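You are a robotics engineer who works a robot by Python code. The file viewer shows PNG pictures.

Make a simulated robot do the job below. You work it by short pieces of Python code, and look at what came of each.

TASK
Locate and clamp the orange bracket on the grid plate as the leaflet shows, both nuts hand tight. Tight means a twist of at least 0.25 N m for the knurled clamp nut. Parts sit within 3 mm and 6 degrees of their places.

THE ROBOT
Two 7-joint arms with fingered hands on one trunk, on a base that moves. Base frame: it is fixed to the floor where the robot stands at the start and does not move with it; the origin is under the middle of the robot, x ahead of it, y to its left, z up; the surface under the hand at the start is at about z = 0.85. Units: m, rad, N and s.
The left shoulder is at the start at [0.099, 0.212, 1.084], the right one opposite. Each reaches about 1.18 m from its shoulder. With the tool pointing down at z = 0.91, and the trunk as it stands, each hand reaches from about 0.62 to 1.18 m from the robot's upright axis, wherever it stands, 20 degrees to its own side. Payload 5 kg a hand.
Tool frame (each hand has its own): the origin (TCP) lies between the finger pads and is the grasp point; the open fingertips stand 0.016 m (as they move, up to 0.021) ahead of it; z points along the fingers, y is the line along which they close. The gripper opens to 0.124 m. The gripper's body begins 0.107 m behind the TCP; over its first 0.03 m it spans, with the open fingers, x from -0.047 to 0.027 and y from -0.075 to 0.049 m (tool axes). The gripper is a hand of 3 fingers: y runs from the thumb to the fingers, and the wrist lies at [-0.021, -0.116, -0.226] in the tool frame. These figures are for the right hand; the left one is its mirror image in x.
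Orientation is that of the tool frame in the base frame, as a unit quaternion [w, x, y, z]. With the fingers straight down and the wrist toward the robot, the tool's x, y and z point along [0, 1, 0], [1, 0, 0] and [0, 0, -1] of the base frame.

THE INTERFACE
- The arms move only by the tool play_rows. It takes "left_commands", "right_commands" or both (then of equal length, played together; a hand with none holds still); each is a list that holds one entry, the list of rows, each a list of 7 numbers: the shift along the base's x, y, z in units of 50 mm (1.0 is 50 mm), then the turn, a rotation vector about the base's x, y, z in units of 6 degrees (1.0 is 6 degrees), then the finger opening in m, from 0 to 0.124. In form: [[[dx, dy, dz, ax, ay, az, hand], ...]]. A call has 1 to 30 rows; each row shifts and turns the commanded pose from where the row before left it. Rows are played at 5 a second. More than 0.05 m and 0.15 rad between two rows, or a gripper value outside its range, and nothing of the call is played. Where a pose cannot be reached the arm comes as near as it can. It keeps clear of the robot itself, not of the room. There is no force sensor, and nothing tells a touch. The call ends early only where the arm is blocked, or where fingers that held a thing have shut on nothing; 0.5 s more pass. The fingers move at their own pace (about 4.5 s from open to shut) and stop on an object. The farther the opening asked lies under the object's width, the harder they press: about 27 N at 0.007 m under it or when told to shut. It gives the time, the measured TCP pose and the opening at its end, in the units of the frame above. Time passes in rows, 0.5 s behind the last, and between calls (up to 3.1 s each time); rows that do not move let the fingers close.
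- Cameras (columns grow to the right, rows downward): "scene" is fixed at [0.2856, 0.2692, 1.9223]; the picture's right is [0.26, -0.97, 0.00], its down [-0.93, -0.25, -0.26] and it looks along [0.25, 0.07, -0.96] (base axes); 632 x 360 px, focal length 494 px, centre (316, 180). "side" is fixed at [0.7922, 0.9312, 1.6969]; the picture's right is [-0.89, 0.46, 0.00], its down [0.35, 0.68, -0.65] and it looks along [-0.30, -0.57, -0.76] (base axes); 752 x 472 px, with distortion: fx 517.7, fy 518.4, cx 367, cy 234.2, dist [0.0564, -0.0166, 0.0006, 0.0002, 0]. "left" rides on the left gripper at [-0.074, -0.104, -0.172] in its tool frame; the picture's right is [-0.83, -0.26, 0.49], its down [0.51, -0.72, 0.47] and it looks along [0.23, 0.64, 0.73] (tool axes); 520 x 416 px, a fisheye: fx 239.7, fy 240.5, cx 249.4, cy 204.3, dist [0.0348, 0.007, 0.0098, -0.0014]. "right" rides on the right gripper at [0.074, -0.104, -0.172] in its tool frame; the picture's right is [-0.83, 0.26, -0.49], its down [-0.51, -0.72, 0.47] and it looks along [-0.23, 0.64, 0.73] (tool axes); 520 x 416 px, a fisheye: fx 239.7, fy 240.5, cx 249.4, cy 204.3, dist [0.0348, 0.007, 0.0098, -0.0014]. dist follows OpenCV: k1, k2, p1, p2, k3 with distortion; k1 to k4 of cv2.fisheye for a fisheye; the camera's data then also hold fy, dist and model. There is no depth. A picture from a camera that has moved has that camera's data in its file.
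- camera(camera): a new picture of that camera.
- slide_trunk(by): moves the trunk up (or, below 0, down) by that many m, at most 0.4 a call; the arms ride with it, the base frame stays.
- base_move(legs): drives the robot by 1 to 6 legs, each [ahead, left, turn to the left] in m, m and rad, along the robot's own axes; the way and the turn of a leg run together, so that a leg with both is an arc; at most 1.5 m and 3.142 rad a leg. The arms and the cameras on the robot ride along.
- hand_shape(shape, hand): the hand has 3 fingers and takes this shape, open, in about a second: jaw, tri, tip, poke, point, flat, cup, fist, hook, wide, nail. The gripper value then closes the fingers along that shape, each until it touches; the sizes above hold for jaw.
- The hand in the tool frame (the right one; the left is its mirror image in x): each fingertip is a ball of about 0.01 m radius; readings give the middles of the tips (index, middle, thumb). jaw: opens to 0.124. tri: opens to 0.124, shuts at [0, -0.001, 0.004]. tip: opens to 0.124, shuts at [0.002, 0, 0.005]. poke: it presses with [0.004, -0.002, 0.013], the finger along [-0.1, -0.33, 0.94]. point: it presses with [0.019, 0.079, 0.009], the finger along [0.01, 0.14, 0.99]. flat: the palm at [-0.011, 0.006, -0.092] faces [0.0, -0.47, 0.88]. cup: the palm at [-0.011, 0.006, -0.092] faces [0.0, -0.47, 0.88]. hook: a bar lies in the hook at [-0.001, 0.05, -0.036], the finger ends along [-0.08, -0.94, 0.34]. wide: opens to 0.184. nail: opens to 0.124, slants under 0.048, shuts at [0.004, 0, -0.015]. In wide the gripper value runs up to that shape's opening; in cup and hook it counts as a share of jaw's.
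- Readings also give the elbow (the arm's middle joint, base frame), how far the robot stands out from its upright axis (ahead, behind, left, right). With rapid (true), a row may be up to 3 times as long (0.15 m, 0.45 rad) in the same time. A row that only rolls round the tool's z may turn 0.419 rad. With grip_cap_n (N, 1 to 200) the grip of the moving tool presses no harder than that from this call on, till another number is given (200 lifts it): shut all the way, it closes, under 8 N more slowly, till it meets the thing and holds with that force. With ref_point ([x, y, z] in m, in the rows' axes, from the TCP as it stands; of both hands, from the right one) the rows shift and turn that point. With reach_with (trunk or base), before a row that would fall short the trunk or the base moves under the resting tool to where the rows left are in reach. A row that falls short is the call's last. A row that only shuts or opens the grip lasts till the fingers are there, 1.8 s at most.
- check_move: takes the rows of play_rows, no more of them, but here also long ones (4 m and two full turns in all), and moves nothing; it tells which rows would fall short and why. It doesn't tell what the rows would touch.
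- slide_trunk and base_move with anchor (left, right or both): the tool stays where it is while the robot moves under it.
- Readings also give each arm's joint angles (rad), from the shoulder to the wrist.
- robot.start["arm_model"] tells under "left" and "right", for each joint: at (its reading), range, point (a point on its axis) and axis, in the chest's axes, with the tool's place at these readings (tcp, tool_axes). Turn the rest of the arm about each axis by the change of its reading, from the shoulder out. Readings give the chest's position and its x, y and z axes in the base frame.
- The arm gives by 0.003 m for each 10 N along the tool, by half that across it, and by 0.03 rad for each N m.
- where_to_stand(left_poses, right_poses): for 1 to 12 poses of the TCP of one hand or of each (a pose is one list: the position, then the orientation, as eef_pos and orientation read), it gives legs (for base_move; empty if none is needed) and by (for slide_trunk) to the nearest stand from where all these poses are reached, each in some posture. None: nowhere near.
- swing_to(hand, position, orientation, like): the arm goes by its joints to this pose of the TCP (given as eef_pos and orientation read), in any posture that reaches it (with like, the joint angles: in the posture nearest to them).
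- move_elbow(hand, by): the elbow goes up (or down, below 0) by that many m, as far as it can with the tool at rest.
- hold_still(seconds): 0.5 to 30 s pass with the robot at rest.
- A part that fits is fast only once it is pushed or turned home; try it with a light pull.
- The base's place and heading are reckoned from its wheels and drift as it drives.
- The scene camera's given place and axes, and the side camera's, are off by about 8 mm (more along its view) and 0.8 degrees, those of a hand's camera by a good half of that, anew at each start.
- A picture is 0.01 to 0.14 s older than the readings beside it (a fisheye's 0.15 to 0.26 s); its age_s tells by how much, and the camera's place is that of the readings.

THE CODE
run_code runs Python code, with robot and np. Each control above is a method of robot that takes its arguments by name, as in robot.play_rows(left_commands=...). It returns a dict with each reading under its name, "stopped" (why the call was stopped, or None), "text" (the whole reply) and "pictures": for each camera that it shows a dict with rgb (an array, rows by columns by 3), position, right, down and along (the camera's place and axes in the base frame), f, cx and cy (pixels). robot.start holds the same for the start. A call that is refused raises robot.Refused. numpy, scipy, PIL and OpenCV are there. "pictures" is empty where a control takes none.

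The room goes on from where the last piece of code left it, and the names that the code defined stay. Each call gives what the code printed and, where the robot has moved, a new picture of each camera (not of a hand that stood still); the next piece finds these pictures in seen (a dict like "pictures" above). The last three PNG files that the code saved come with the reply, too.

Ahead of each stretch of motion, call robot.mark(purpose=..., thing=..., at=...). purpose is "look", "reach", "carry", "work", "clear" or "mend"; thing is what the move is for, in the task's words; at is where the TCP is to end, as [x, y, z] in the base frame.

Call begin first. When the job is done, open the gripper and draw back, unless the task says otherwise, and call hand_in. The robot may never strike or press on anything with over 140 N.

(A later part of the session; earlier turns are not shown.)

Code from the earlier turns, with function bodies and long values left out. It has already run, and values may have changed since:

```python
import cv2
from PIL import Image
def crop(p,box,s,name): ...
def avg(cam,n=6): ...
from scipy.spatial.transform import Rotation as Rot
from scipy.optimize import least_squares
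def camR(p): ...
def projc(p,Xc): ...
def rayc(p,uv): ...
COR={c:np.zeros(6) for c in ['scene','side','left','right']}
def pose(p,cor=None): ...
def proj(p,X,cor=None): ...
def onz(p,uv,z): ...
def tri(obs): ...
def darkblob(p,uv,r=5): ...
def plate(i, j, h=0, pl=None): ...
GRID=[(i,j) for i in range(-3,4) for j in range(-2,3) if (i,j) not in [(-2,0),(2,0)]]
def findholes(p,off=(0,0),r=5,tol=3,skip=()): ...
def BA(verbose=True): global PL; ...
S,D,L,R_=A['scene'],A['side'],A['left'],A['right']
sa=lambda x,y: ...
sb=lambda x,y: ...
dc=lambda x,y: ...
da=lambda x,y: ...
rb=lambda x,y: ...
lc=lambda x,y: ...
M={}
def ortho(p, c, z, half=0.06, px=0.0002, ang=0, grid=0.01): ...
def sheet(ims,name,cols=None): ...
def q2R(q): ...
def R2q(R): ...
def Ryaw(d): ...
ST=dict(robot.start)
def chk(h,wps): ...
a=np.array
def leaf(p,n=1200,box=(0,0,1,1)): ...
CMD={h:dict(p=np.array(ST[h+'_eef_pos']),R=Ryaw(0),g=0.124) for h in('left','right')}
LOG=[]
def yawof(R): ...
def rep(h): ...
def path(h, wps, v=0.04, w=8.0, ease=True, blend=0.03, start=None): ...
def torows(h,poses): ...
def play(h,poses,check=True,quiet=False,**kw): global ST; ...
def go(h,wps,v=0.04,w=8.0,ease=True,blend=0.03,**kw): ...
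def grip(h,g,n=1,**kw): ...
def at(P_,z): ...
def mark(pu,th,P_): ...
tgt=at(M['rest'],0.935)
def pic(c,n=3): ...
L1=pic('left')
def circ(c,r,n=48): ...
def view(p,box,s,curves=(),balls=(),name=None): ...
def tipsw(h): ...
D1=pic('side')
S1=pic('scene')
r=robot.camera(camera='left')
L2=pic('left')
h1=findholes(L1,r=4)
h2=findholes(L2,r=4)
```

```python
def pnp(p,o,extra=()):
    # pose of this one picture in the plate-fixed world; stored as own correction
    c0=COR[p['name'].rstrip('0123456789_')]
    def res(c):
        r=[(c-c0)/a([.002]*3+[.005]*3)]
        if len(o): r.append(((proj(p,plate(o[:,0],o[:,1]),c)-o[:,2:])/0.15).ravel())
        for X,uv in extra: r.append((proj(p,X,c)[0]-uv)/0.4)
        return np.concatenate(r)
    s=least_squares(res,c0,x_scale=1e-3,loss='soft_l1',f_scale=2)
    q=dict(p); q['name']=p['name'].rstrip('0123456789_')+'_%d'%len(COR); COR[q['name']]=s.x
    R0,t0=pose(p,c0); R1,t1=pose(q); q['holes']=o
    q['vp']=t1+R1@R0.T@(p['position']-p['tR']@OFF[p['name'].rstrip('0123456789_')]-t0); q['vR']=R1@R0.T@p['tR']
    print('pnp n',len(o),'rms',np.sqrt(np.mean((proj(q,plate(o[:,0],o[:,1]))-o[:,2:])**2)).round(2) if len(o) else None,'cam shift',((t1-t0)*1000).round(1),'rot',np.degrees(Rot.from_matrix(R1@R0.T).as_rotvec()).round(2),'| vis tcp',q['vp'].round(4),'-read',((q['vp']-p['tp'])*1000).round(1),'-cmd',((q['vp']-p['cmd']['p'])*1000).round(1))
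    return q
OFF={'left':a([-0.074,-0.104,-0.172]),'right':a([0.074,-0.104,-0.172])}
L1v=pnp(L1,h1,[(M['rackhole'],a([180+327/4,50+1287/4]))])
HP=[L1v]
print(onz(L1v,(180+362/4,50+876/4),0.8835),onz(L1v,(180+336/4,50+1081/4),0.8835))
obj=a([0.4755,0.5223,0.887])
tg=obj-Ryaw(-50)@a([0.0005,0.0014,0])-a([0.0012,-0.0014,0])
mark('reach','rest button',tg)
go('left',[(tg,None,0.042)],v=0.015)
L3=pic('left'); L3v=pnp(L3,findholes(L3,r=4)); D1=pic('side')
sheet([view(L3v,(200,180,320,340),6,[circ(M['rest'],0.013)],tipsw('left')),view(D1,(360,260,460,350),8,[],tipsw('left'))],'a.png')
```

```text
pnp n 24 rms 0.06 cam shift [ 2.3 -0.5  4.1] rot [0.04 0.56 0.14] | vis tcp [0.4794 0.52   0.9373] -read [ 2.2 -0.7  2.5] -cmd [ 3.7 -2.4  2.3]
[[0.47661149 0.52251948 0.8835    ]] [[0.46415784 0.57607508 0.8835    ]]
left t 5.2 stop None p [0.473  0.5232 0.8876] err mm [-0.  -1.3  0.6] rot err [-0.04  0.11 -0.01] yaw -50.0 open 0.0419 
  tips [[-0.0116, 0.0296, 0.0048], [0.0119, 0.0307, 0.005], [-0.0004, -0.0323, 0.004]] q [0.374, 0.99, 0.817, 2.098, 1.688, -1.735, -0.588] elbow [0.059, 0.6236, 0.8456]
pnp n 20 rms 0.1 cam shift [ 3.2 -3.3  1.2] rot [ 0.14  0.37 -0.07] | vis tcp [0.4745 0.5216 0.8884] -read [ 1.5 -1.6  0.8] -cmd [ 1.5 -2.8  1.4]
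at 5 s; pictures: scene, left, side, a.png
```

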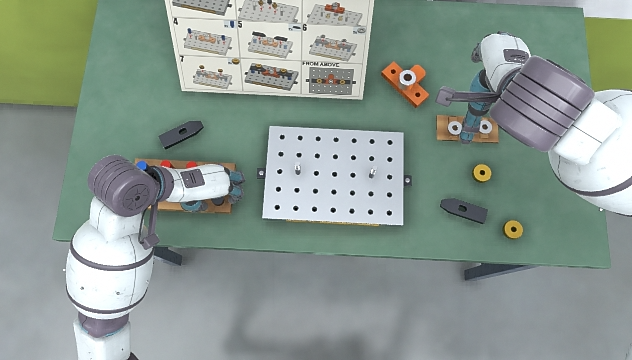

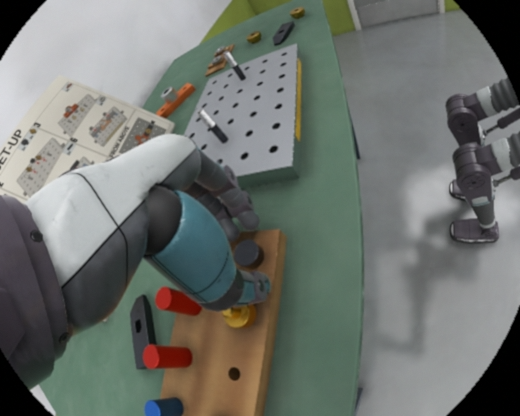

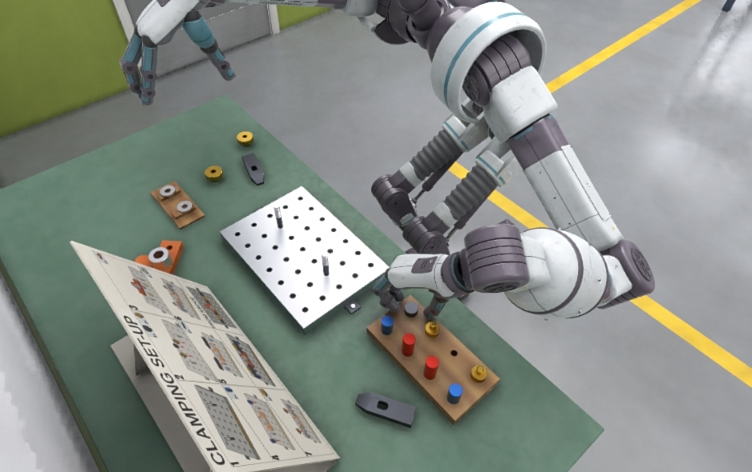

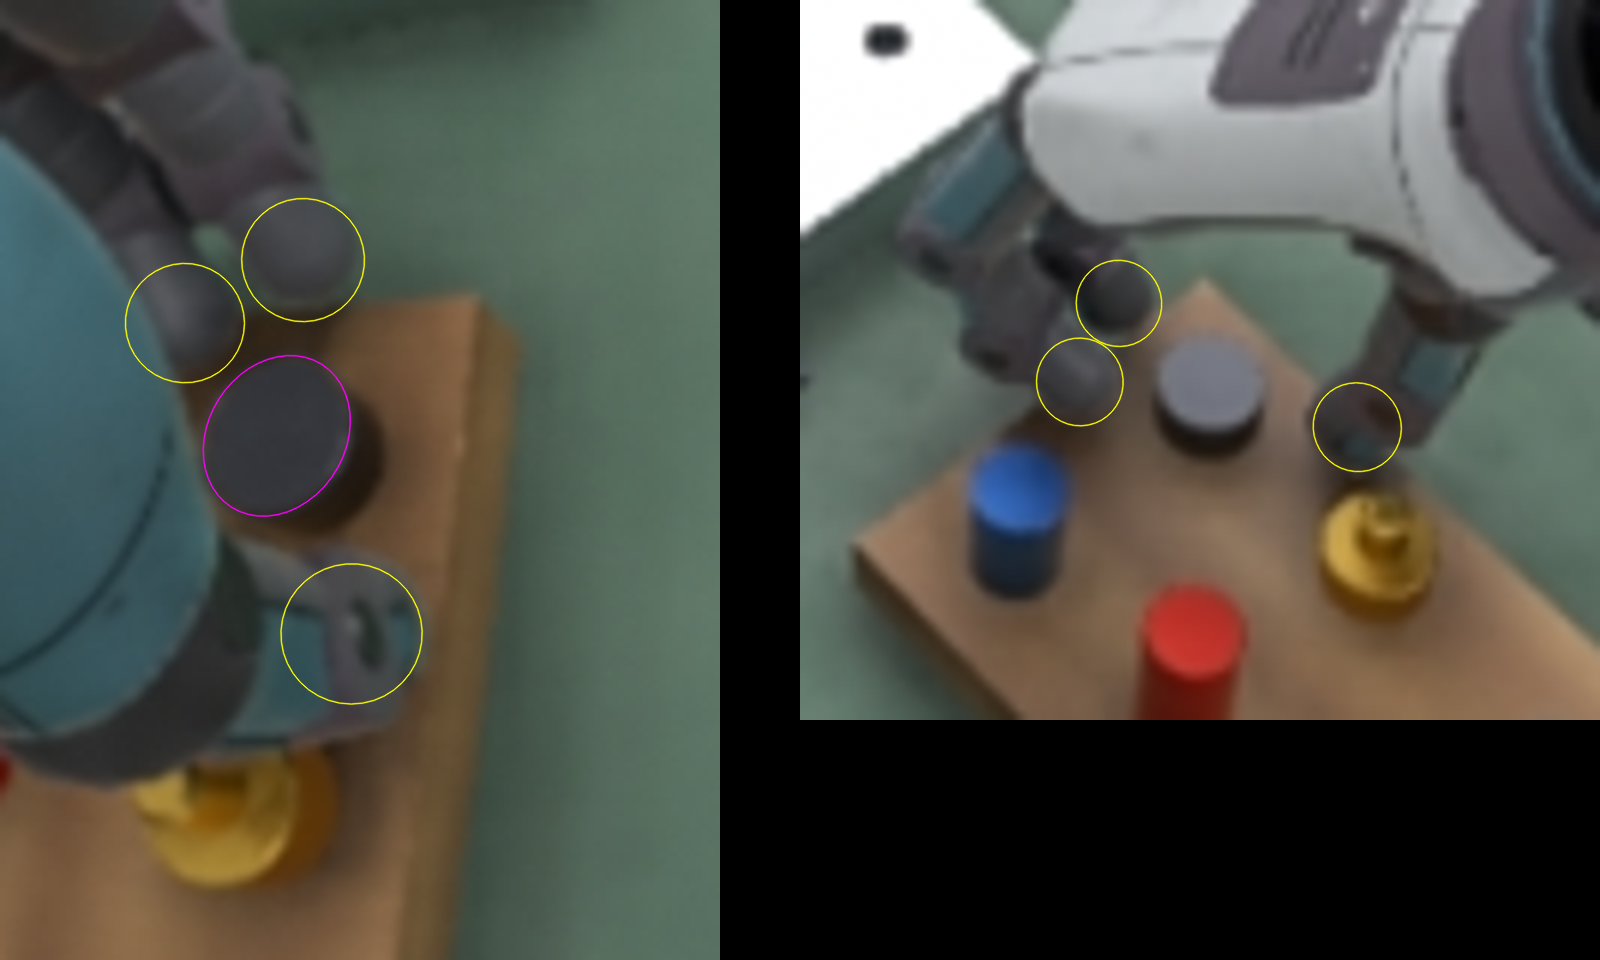

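```python
print(tri([(L3v,a([200+300/6,180+252/6])),(D1,a([360+312/8,260+294/8]))]),tri([(L3v,a([200+183/6,180+320/6])),(D1,a([360+278/8,260+378/8]))]),tipsw('left'))
HP.append(L3v)
go('left',[(CMD['left']['p']+[0.0002,0.0003,-0.0025],None,0.034)],ease=False,grip_cap_n=12)
grip('left',0.0,grip_cap_n=12)
L3=pic('left'); L3v=pnp(L3,findholes(L3,r=4)); D1=pic('side'); HP.append(L3v)
sheet([view(L3v,(200,180,320,340),6,[circ(M['rest'],0.013)],tipsw('left')),view(D1,(360,260,460,350),8,[circ(M['rest'],0.013)],tipsw('left'))],'a.png')
```

```text
(array([0.48364902, 0.49182824, 0.88382793]), array([-0.01, -0.3 ,  0.32,  0.48])) (array([0.50192238, 0.50696733, 0.88328386]), array([-0.  , -0.1 ,  0.11,  0.14])) [[0.48312391 0.49306295 0.88280157]
 [0.50183614 0.50732102 0.88255666]
 [0.45193012 0.54768862 0.88362284]]
left t 5.9 stop None p [0.4749 0.523  0.8865] err mm [ 1.7 -1.8  2. ] rot err [0.07 0.15 0.09] yaw -49.9 open 0.0374 
  tips [[-0.012, 0.0273, 0.0042], [0.0134, 0.0276, 0.0037], [0.0006, -0.0281, 0.0029]] q [0.372, 0.991, 0.813, 2.096, 1.684, -1.731, -0.59] elbow [0.059, 0.6236, 0.8456]
left t 7.0 stop None p [0.475  0.5247 0.8848] err mm [ 1.8 -0.1  0.3] rot err [0.   0.   0.09] yaw -49.9 open 0.025 
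  tips [[-0.0122, 0.018, 0.0038], [0.0124, 0.0199, 0.0043], [-0.0007, -0.0189, 0.0016]] q [0.372, 0.988, 0.813, 2.096, 1.684, -1.733, -0.592] elbow [0.059, 0.6236, 0.8456]
pnp n 20 rms 0.09 cam shift [ 2.5 -2.2  0.2] rot [ 0.1   0.35 -0.2 ] | vis tcp [0.4756 0.5222 0.8851] -read [ 0.6 -2.5  0.3] -cmd [ 2.4 -2.6  0.6]
at 7 s; pictures: scene, left, side, a.png
```

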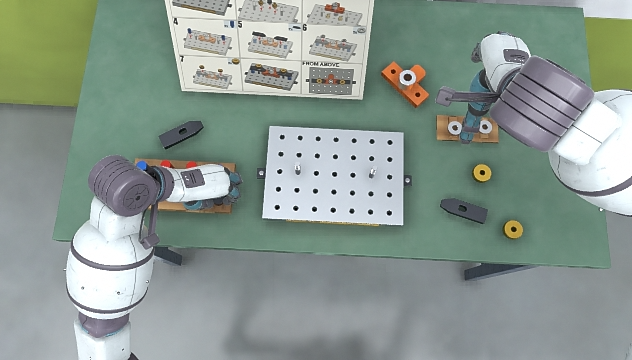

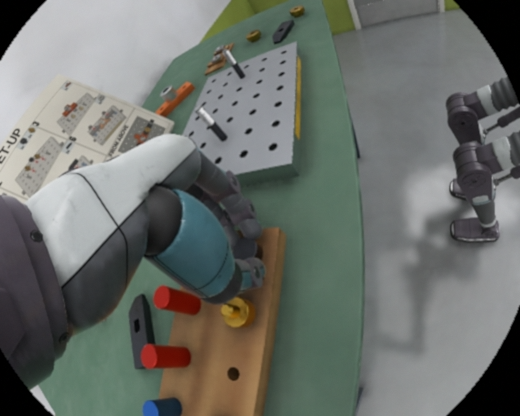

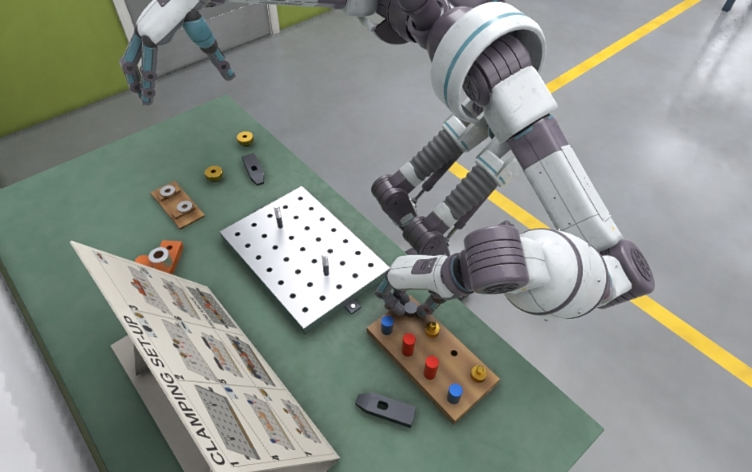

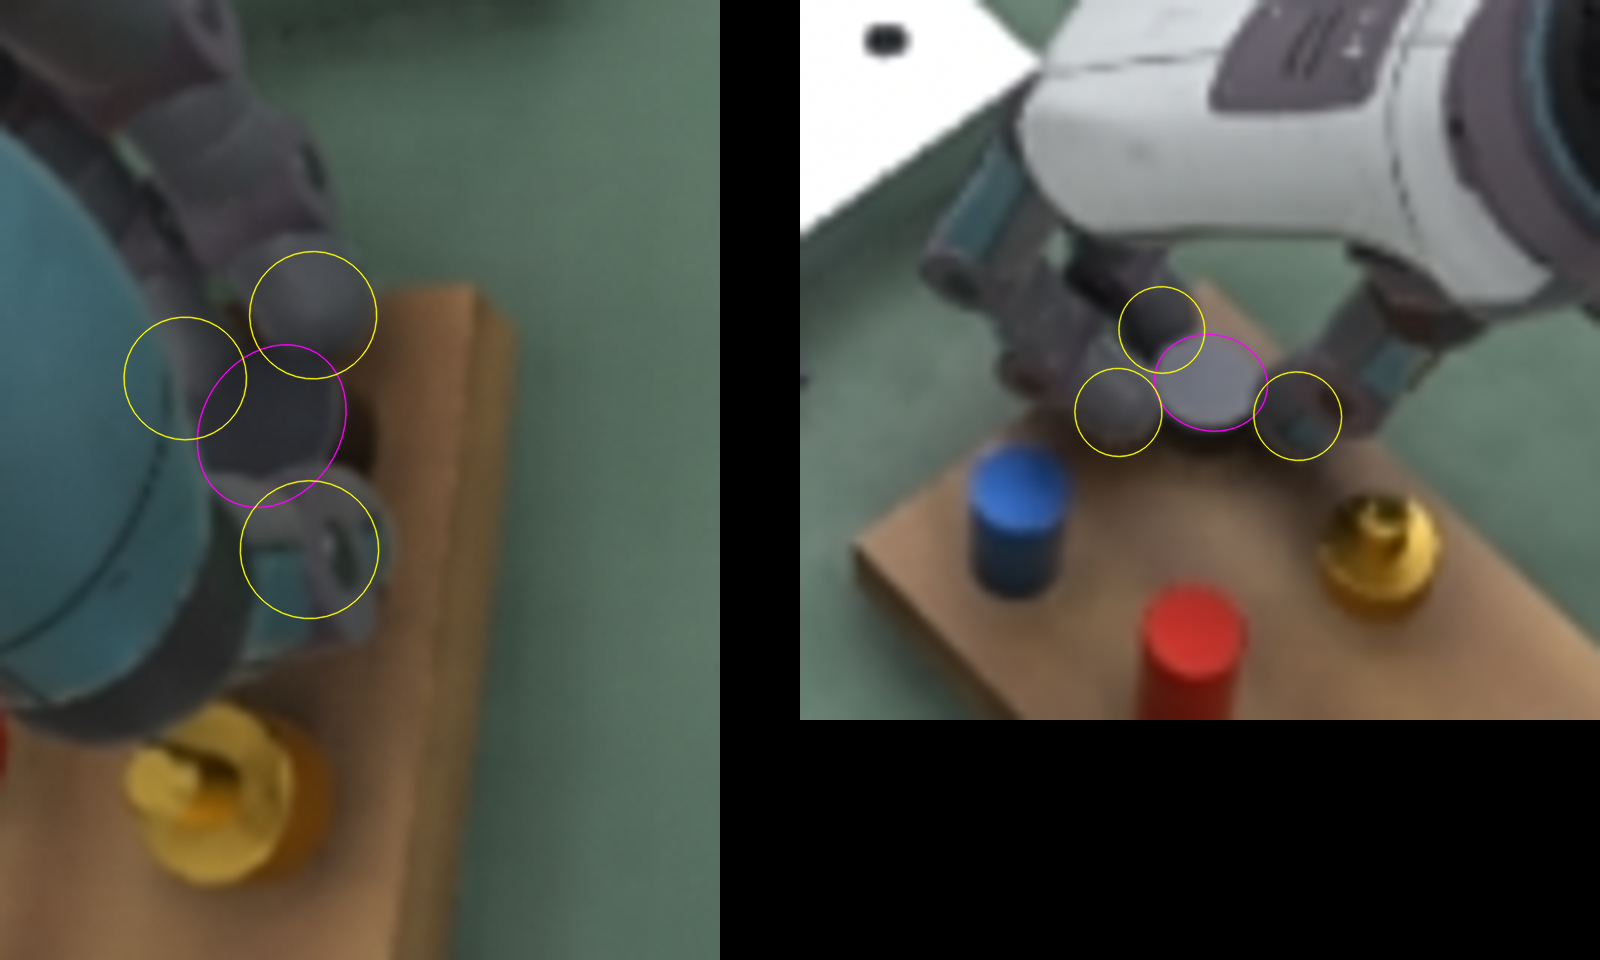

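```python
inh=(a([0.4757,0.5223,0.8717])-L3v['vp'])@L3v['vR']; print('seat point in tool',inh)
dest=plate(0,1); tg=dest-Ryaw(-50)@inh-a([0.0022,-0.0026,0.001])
mark('carry','rest button',tg)
p0=CMD['left']['p']
ps=path('left',[(p0+[0,0,0.024],None,None)],v=0.008,ease=False)
ps+=path('left',[(at(p0,0.99),None,None),(at(tg,0.99),None,None),(tg+[0,0,0.028],None,None)],v=0.035,start=ps[-1])
play('left',ps)
def look(h,r=0,tol=4,skip=(),extra=()):
    p=pic(h); o=findholes(p,r=r,tol=tol,skip=skip); q=pnp(p,o,extra)
    e=np.linalg.norm(proj(q,plate(o[:,0],o[:,1]))-o[:,2:],axis=1)
    if (e>0.6).any(): q=pnp(p,o[e<=0.6],extra)
    HP.append(q); return q,pic('side'),pic('scene')
def around(p,X,half,s,curves=(),balls=()):
    u,v=proj(p,X)[0]; u=int(u); v=int(v); return view(p,(u-half,v-half,u+half,v+half),s,curves,balls)
H,D1,S1=look('left')
c=H['vp']+H['vR']@inh; print(c,dest)
cv=[circ(c,0.013),circ(c+[0,0,0.012],0.013),circ(c-[0,0,0.014],0.005),circ(dest,0.006)]
sheet([around(H,c,45,8,cv),around(D1,c,30,12,cv),around(H,c,45,8),around(D1,c,30,12)],'a.png',2)
```

```text
seat point in tool [ 1.88015614e-04 -1.92160915e-06  1.34109601e-02]
left t 10.8 stop None p [0.6353 0.308  0.9179] err mm [1.4 0.7 1.2] rot err [0.   0.   0.09] yaw -49.9 open 0.0202 
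  tips [[-0.0122, 0.0178, 0.0052], [0.0116, 0.0188, 0.0047], [-0.001, -0.0183, 0.0034]] q [0.143, 1.948, 0.435, 2.101, 2.009, -0.707, -0.305] elbow [0.2162, 0.6505, 1.2362]
pnp n 22 rms 0.06 cam shift [ 4.1 -1.9  4.8] rot [ 0.29  0.49 -0.18] | vis tcp [0.6381 0.3069 0.9206] -read [ 2.8 -1.1  2.7] -cmd [ 4.3 -0.4  3.9]
[0.63817218 0.30713765 0.90722709] [0.63620013 0.30485404 0.87628315]
at 11 s; pictures: scene, left, side, a.png
```

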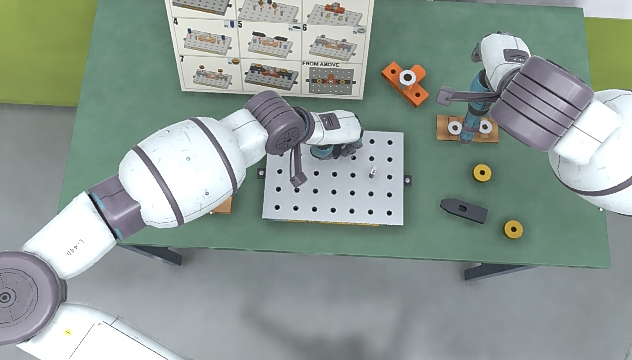

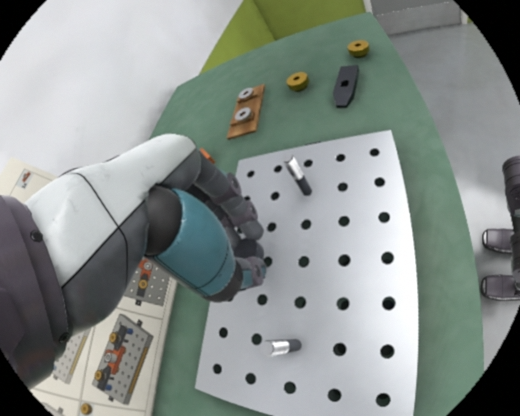

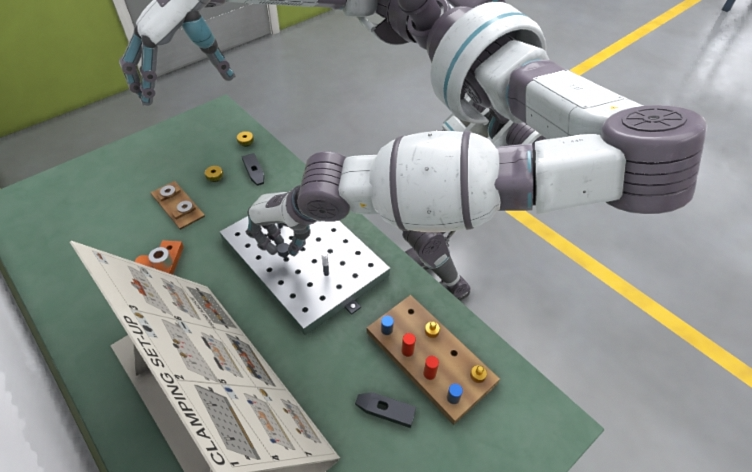

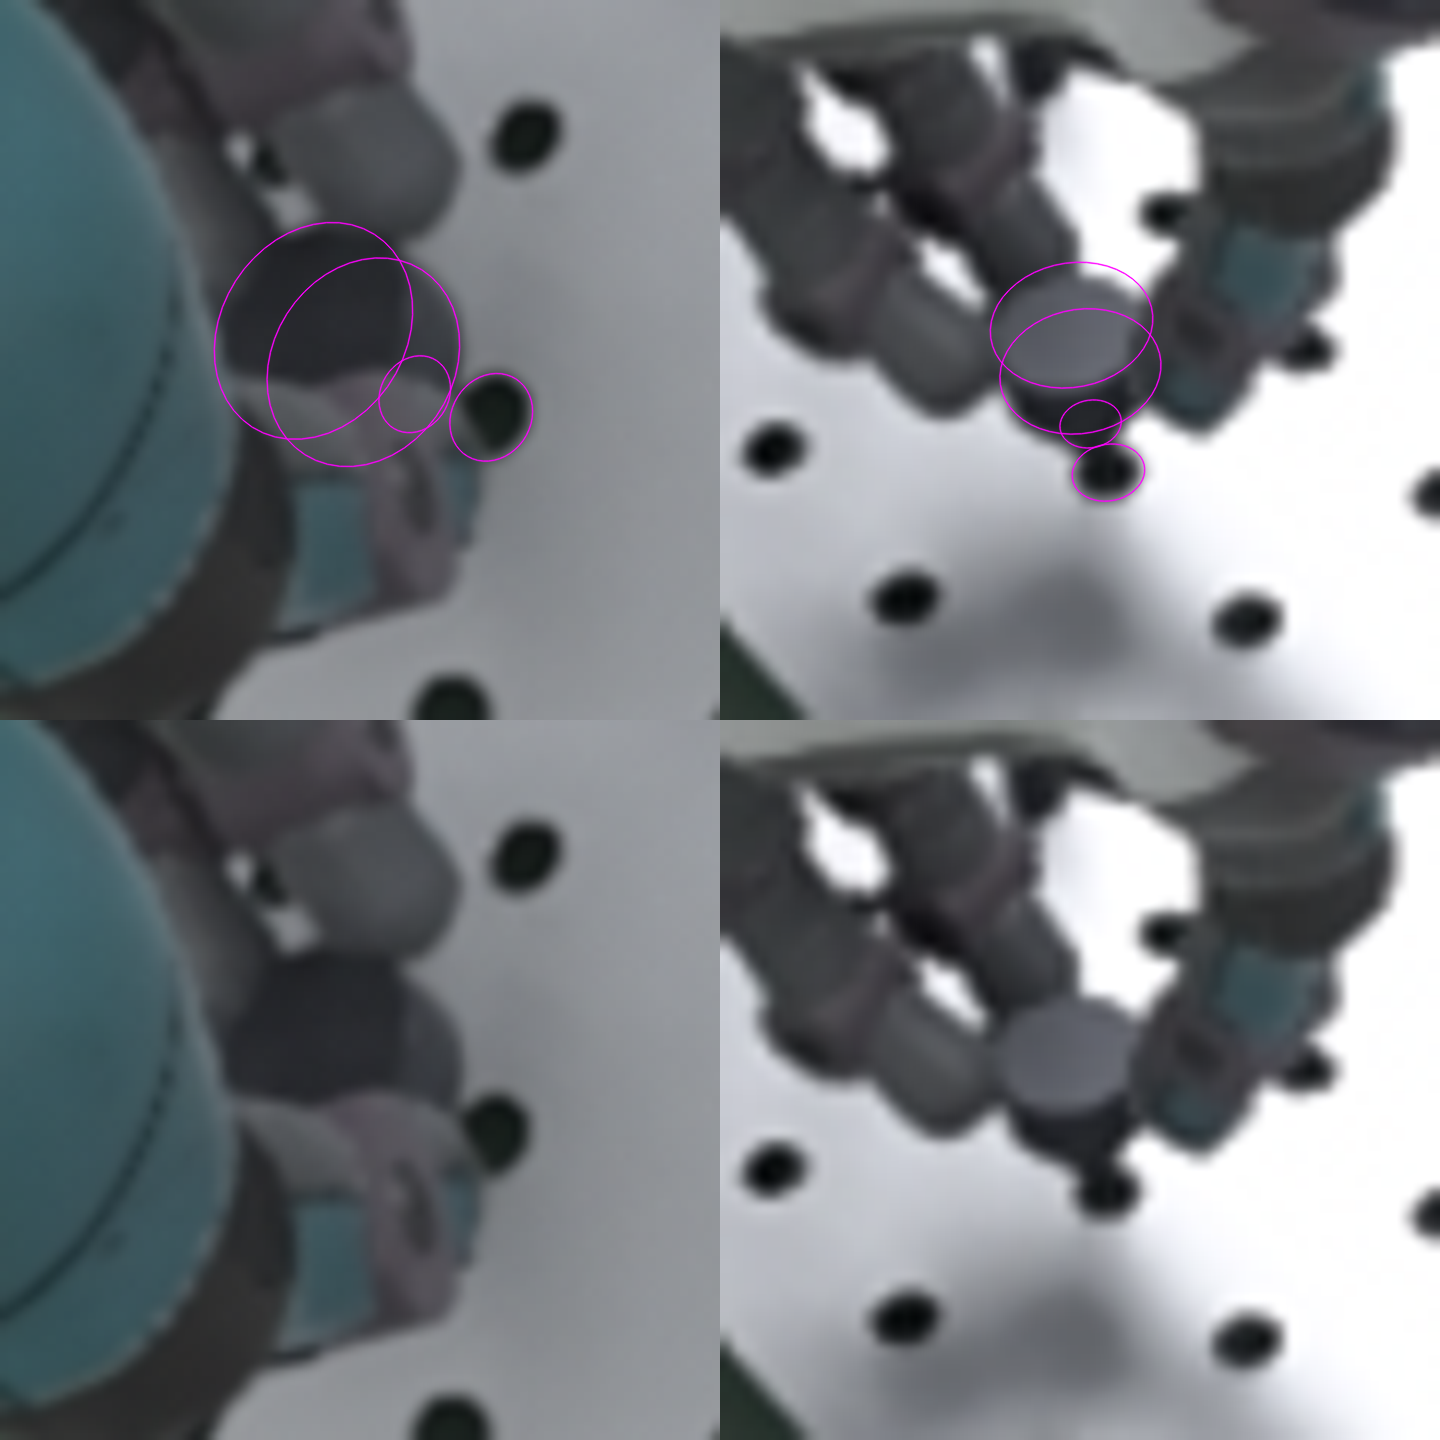

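```python
def px(p,X,half,s,xy):
    u,v=proj(p,X)[0]; return (p,a([int(u)-half+xy[0]/s,int(v)-half+xy[1]/s]))
X,e=tri([px(H,c,45,8,(315,335)),px(D1,c,30,12,(350,333))]); print(X-c-[0,0,0.012],e)
inh=(X-[0,0,0.012]-H['vp'])@H['vR']; print(inh)
c=H['vp']+H['vR']@inh
go('left',[(CMD['left']['p']+dest+[0,0,0.019]-c,None,None)],v=0.006)
H,D1,S1=look('left')
c=H['vp']+H['vR']@inh; print((c-dest)*1000)
cv=[circ(c,0.013),circ(c+[0,0,0.012],0.013),circ(c-[0,0,0.014],0.005),circ(dest,0.006)]
sheet([around(H,c,45,8,cv),around(D1,c,30,12,cv),around(H,c,45,8),around(D1,c,30,12)],'a.png',2)
```

```text
[ 0.00047619  0.00018745 -0.0018246 ] [-0.01 -0.03  0.06  0.05]
[0.00067951 0.00017678 0.01523238]
left t 11.9 stop None p [0.6305 0.3053 0.907 ] err mm [-0.9  0.4  0.4] rot err [0.   0.   0.09] yaw -49.9 open 0.0202 
  tips [[-0.0122, 0.0178, 0.0052], [0.0116, 0.0188, 0.0047], [-0.001, -0.0183, 0.0034]] q [0.134, 1.946, 0.422, 2.115, 1.984, -0.686, -0.291] elbow [0.2188, 0.6512, 1.2383]
pnp n 10 rms 0.05 cam shift [ 4.7 -0.9  2.8] rot [ 0.11  0.41 -0.12] | vis tcp [0.6345 0.3049 0.9082] -read [ 4.  -0.4  1.2] -cmd [3.1 0.1 1.6]
[-1.19105256  0.41524808 16.68206513]
at 12 s; pictures: scene, left, side, a.png
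```

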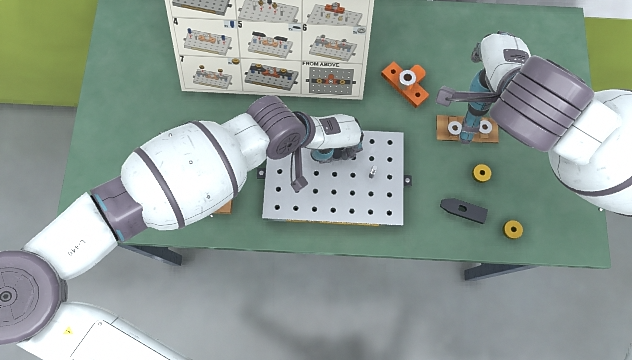

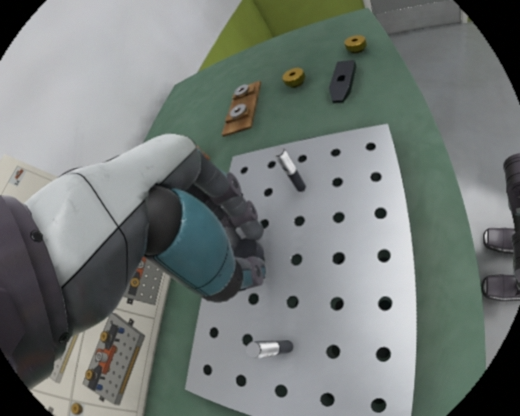

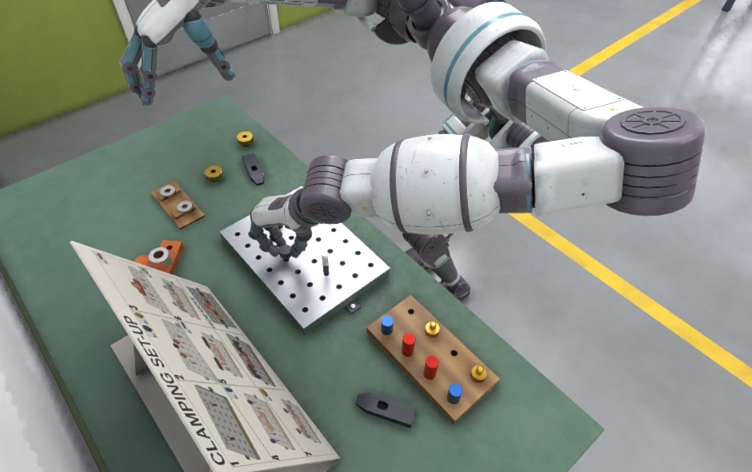

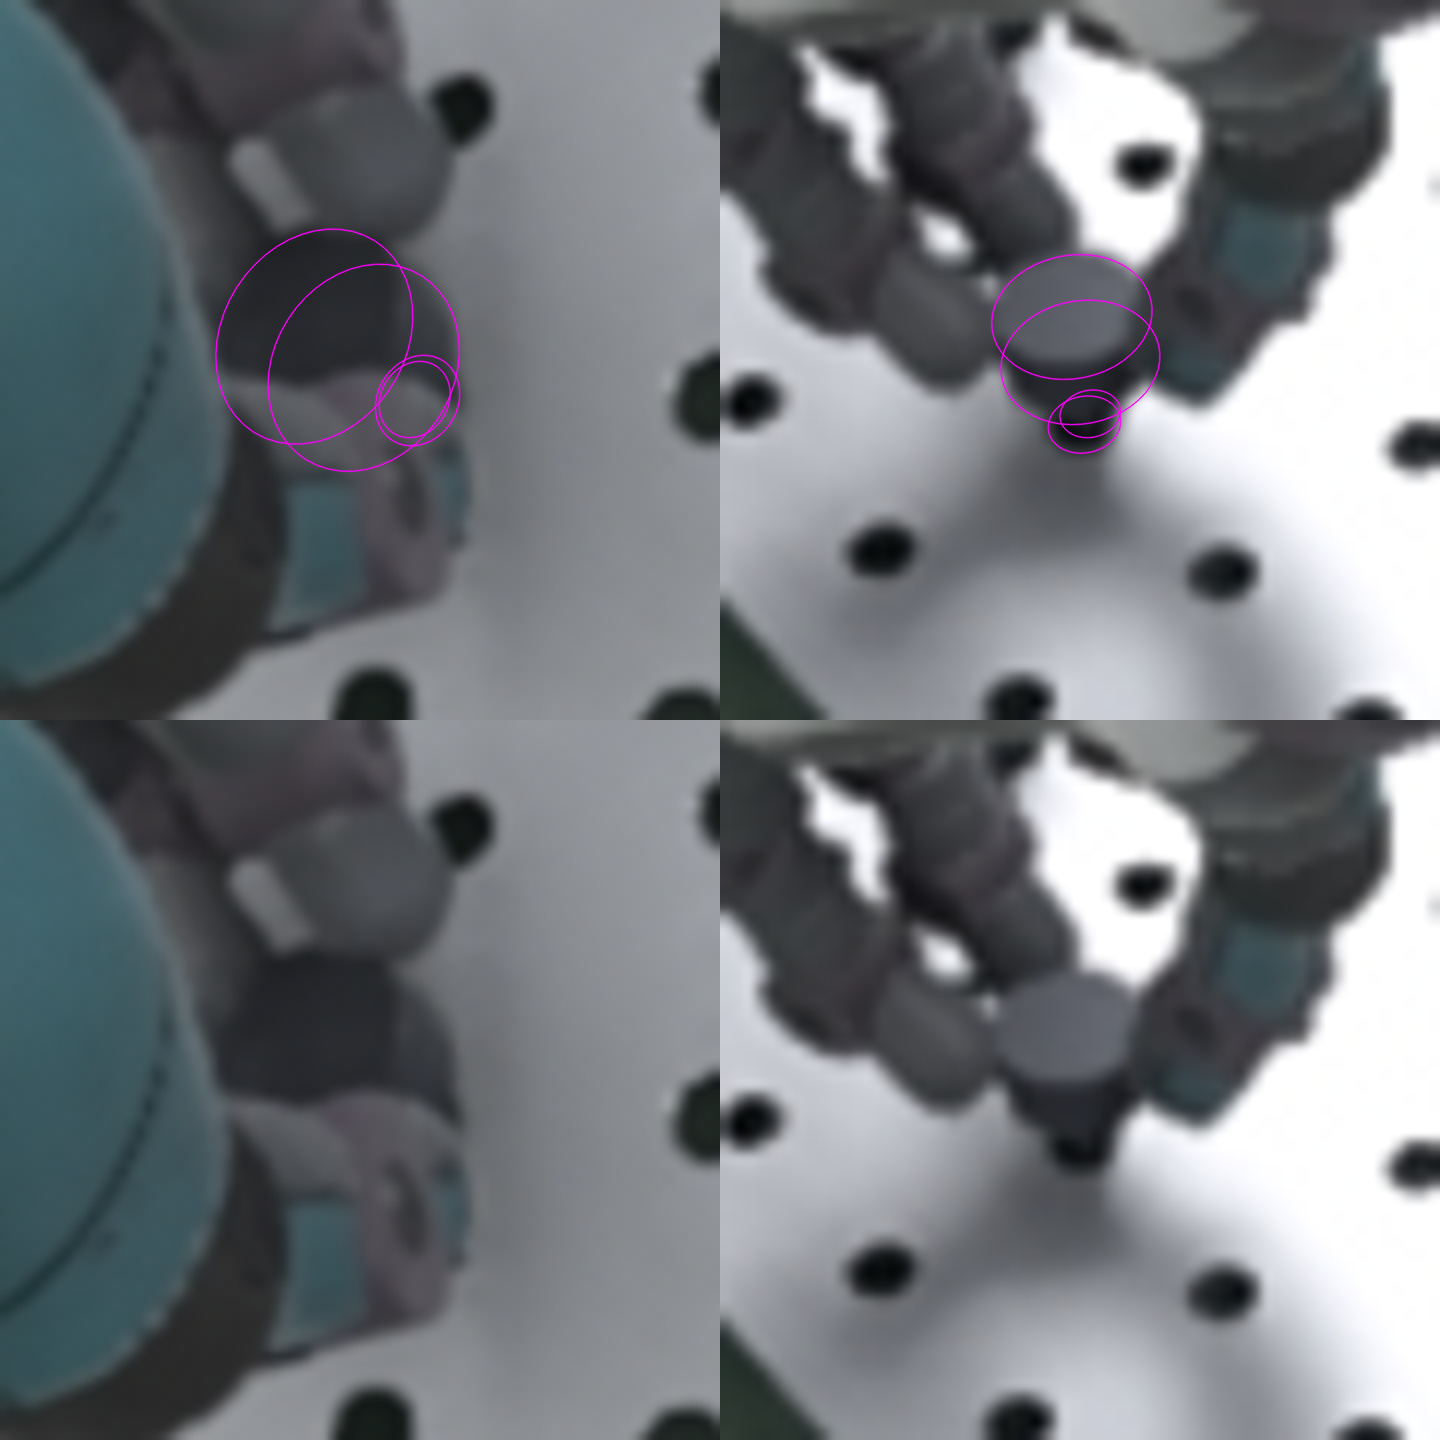

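```python
H0=H
H,D1,S1=look('left')
print(H0['age_s'],H['age_s'])
c=H['vp']+H['vR']@inh; print((c-dest)*1000)
cv=[circ(c,0.013),circ(c+[0,0,0.012],0.013),circ(c-[0,0,0.014],0.005),circ(dest,0.006)]
sheet([around(H,c,45,8,cv),around(D1,c,30,12,cv),view(HP[-3],(205,205,295,295),8),view(H,(205,205,295,295),8)],'a.png',2)
```

```text
pnp n 10 rms 0.05 cam shift [ 4.7 -0.9  2.8] rot [ 0.11  0.41 -0.12] | vis tcp [0.6345 0.3049 0.9082] -read [ 4.  -0.4  1.2] -cmd [3.1 0.1 1.6]
0.191 0.191
[-1.19494214  0.4140624  16.6787291 ]
at 12 s; pictures: a.png
```

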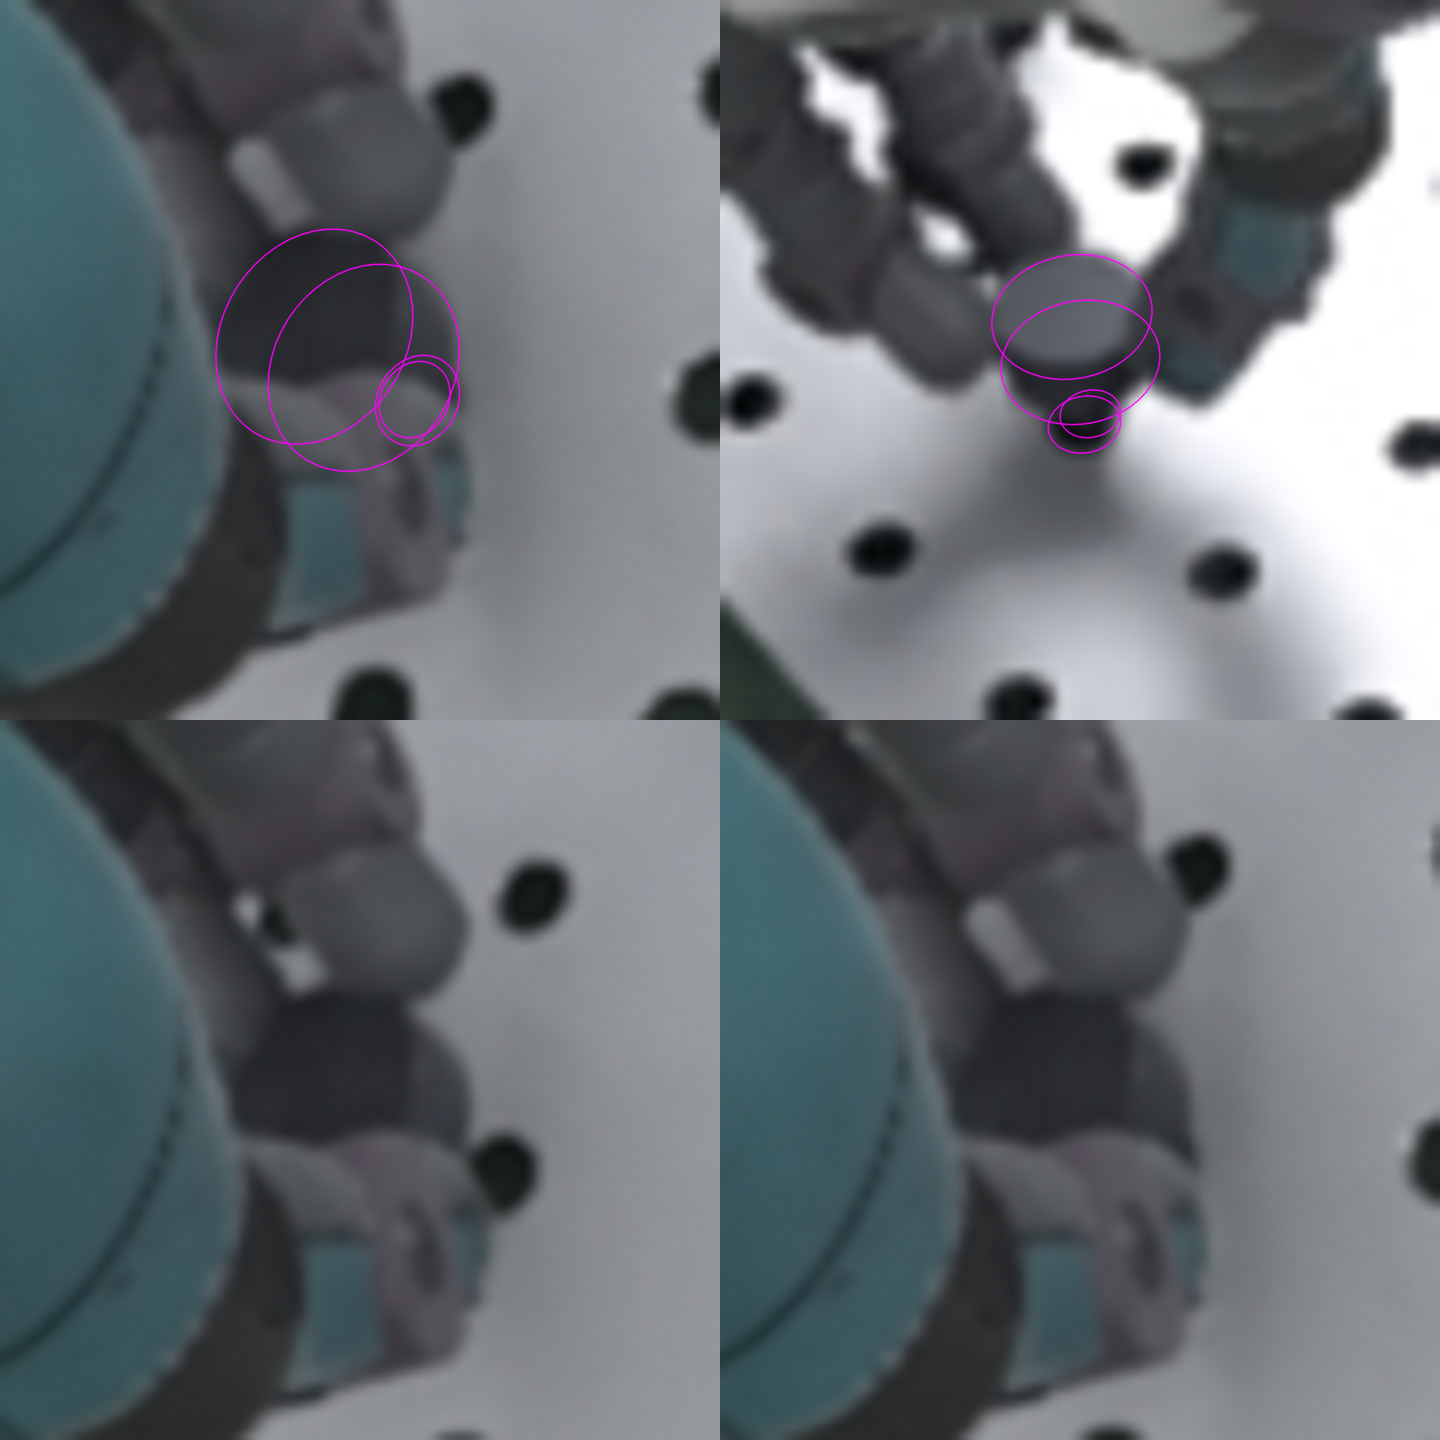

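```python
RCT={'left':Rot.from_matrix([Ryaw(0).T@camR(L),L1['tR'].T@camR(L1)]).mean().as_matrix()}
Mx=np.diag([-1,1,1.]); RCT['right']=Mx@RCT['left']@Mx
print(RCT['right'],q2R(robot.start['right_orientation']).T@camR(R_))
base=lambda p:p['name'].rstrip('0123456789_')
def vtool(q):
    h=base(q); c=COR[h]; R1,t1=pose(q)
    q['vR']=R1@(RCT[h]@Rot.from_rotvec(c[3:]).as_matrix()).T; q['vp']=t1-q['vR']@(OFF[h]+RCT[h]@c[:3])
def pnp(p,o,extra=(),show=True):
    c0=COR[base(p)]
    def res(c):
        r=[(c-c0)/a([.003]*3+[.008]*3)]
        if len(o): r.append(((proj(p,plate(o[:,0],o[:,1]),c)-o[:,2:])/0.15).ravel())
        for X,uv in extra: r.append((proj(p,X,c)[0]-uv)/0.4)
        return np.concatenate(r)
    s=least_squares(res,c0,x_scale=1e-3,loss='soft_l1',f_scale=2)
    q=dict(p); q['name']=base(p)+'_%d'%len(COR); COR[q['name']]=s.x; q['holes']=o; vtool(q)
    if show: print('pnp n',len(o),'rms',np.sqrt(np.mean((proj(q,plate(o[:,0],o[:,1]))-o[:,2:])**2)).round(2) if len(o) else None,'| vis tcp',q['vp'].round(4),'-read',((q['vp']-p['tp'])*1000).round(1),'-cmd',((q['vp']-p['cmd']['p'])*1000).round(1),'rot-cmd',np.degrees(Rot.from_matrix(q['vR']@p['cmd']['R'].T).as_rotvec()).round(2))
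    return q
USED=[]
def solve(p,extra=()):
    q=dict(p,name=base(p))
    for tol in (7,2,0.6):
        o=findholes(q,r=0,tol=tol,skip=USED); q=pnp(p,o,extra,show=tol<1)
    return q
def look(h,extra=()):
    q=solve(pic(h),extra); HP.append(q); return q,pic('side'),pic('scene')
HP=[solve(p) for p in HP]
Hh=HP[-3]; inh=(X-[0,0,0.012]-Hh['vp'])@Hh['vR']; print(inh)
H=HP[-1]; c=H['vp']+H['vR']@inh; print((c-dest)*1000)
cv=[circ(c,0.013),circ(c+[0,0,0.012],0.013),circ(c-[0,0,0.014],0.005),circ(dest,0.006)]
sheet([around(H,c,45,8,cv),around(D1,c,30,12,cv)],'a.png',2)
```

```text
[[-0.83041597 -0.5072761  -0.23039157]
 [ 0.26265853 -0.72113388  0.64107443]
 [-0.4913449   0.47184413  0.73208149]] [[-0.82875956 -0.50793509 -0.23486068]
 [ 0.26088928 -0.72198605  0.64083767]
 [-0.49507008  0.46982771  0.73086766]]
pnp n 22 rms 0.05 | vis tcp [0.4795 0.5199 0.9375] -read [ 2.3 -0.8  2.7] -cmd [ 3.8 -2.5  2.5] rot-cmd [0.08 0.45 0.11]
pnp n 20 rms 0.09 | vis tcp [0.4748 0.5216 0.8886] -read [ 1.8 -1.6  1. ] -cmd [ 1.8 -2.8  1.6] rot-cmd [ 0.1   0.38 -0.01]
pnp n 21 rms 0.08 | vis tcp [0.4758 0.5221 0.8851] -read [ 0.8 -2.6  0.3] -cmd [ 2.6 -2.6  0.6] rot-cmd [ 0.15  0.3  -0.07]
pnp n 26 rms 0.06 | vis tcp [0.638  0.3069 0.9206] -read [ 2.7 -1.1  2.7] -cmd [ 4.1 -0.4  3.9] rot-cmd [ 0.31  0.55 -0.06]
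pnp n 23 rms 0.05 | vis tcp [0.6349 0.305  0.9087] -read [ 4.4 -0.3  1.7] -cmd [3.5 0.1 2.1] rot-cmd [ 0.31  0.38 -0.06]
pnp n 23 rms 0.05 | vis tcp [0.6349 0.305  0.9087] -read [ 4.4 -0.3  1.7] -cmd [3.5 0.1 2.1] rot-cmd [ 0.31  0.38 -0.06]
[0.0008334  0.00023818 0.01521457]
[-0.61296052  0.54340086 17.18094489]
at 12 s; pictures: a.png
```

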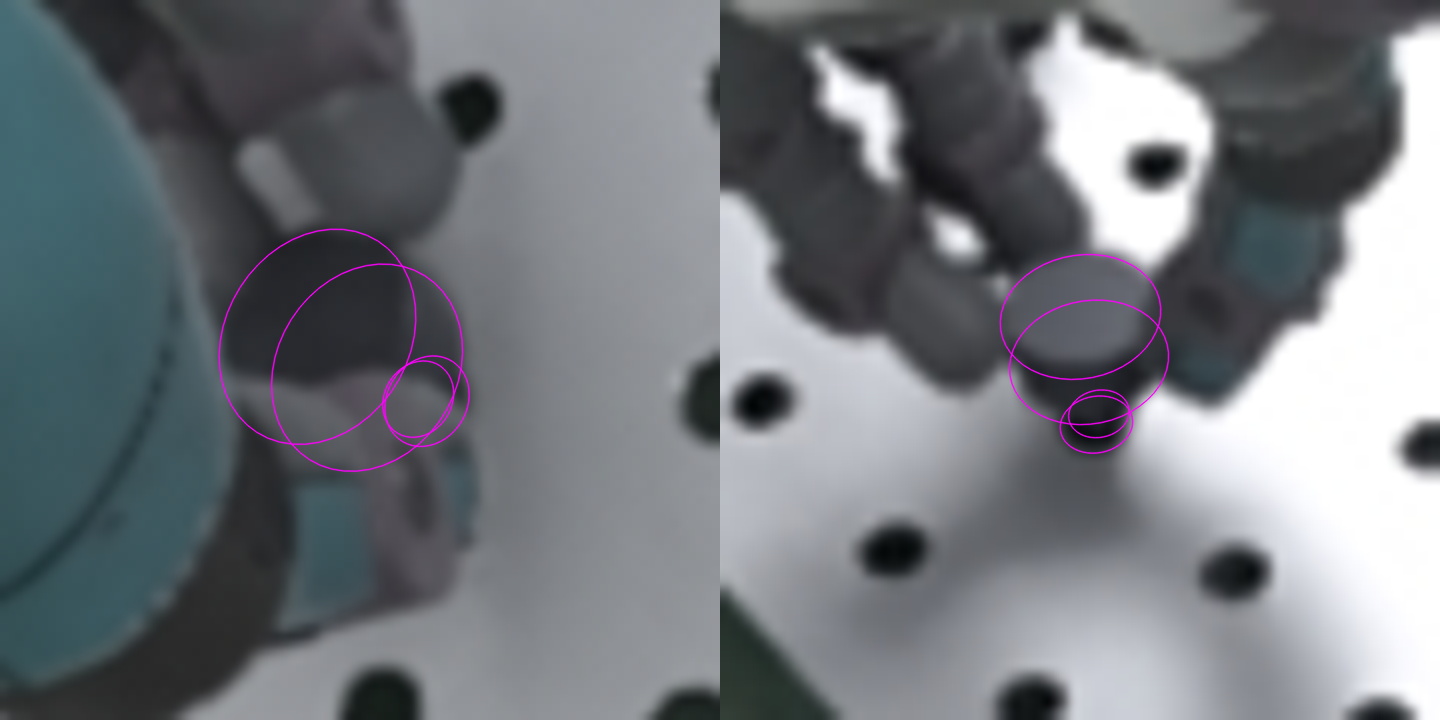

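```python
X,e=tri([px(H,c,45,8,(315,335)),px(D1,c,30,12,(359,309))]); print(X-c-[0,0,0.012],e)
inh=(X-[0,0,0.012]-H['vp'])@H['vR']; print(inh); c=H['vp']+H['vR']@inh; print((c-dest)*1000)
def go(h,wps,v=0.04,w=8.0,ease=True,blend=0.03,settle=1,**kw):
    ps=path(h,wps,v,w,ease,blend); play(h,ps+[ps[-1]]*settle,**kw)
p1=CMD['left']['p']+dest-c
ps=path('left',[(p1+[0,0,0.016],None,None)],v=0.002,ease=False); ps+=path('left',[(p1+[0,0,0.001],None,None)],v=0.004,ease=False,start=ps[-1])
play('left',ps+ps[-1:])
H,D1,S1=look('left')
c=H['vp']+H['vR']@inh; print((c-dest)*1000)
cv=[circ(dest,0.013),circ(dest+[0,0,0.012],0.013)]
sheet([around(H,c,45,8,cv),around(D1,c,30,12,cv)],'a.png',2)
```

```text
[-4.80053750e-04  1.85121915e-05  8.79563761e-04] [-0.07 -0.18  0.32  0.26]
[ 4.75776553e-04 -9.15618341e-05  1.43383279e-02]
[-1.09301427  0.56191305 18.06050866]
left t 13.5 stop None p [0.6337 0.3047 0.892 ] err mm [1.2 0.4 2.5] rot err [ 0.11  0.04 -0.01] yaw -50.0 open 0.0201 
  tips [[-0.0121, 0.0173, 0.0054], [0.0116, 0.0188, 0.0047], [-0.0012, -0.0189, 0.0031]] q [0.106, 1.953, 0.417, 2.115, 1.969, -0.656, -0.291] elbow [0.2232, 0.6503, 1.2349]
pnp n 22 rms 0.05 | vis tcp [0.6355 0.3034 0.8943] -read [ 1.8 -1.3  2.3] -cmd [ 3.  -0.9  4.8] rot-cmd [ 0.3   0.34 -0.03]
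[-0.46813768 -1.0207664   3.67232302]
at 13 s; pictures: scene, left, side, a.png
```

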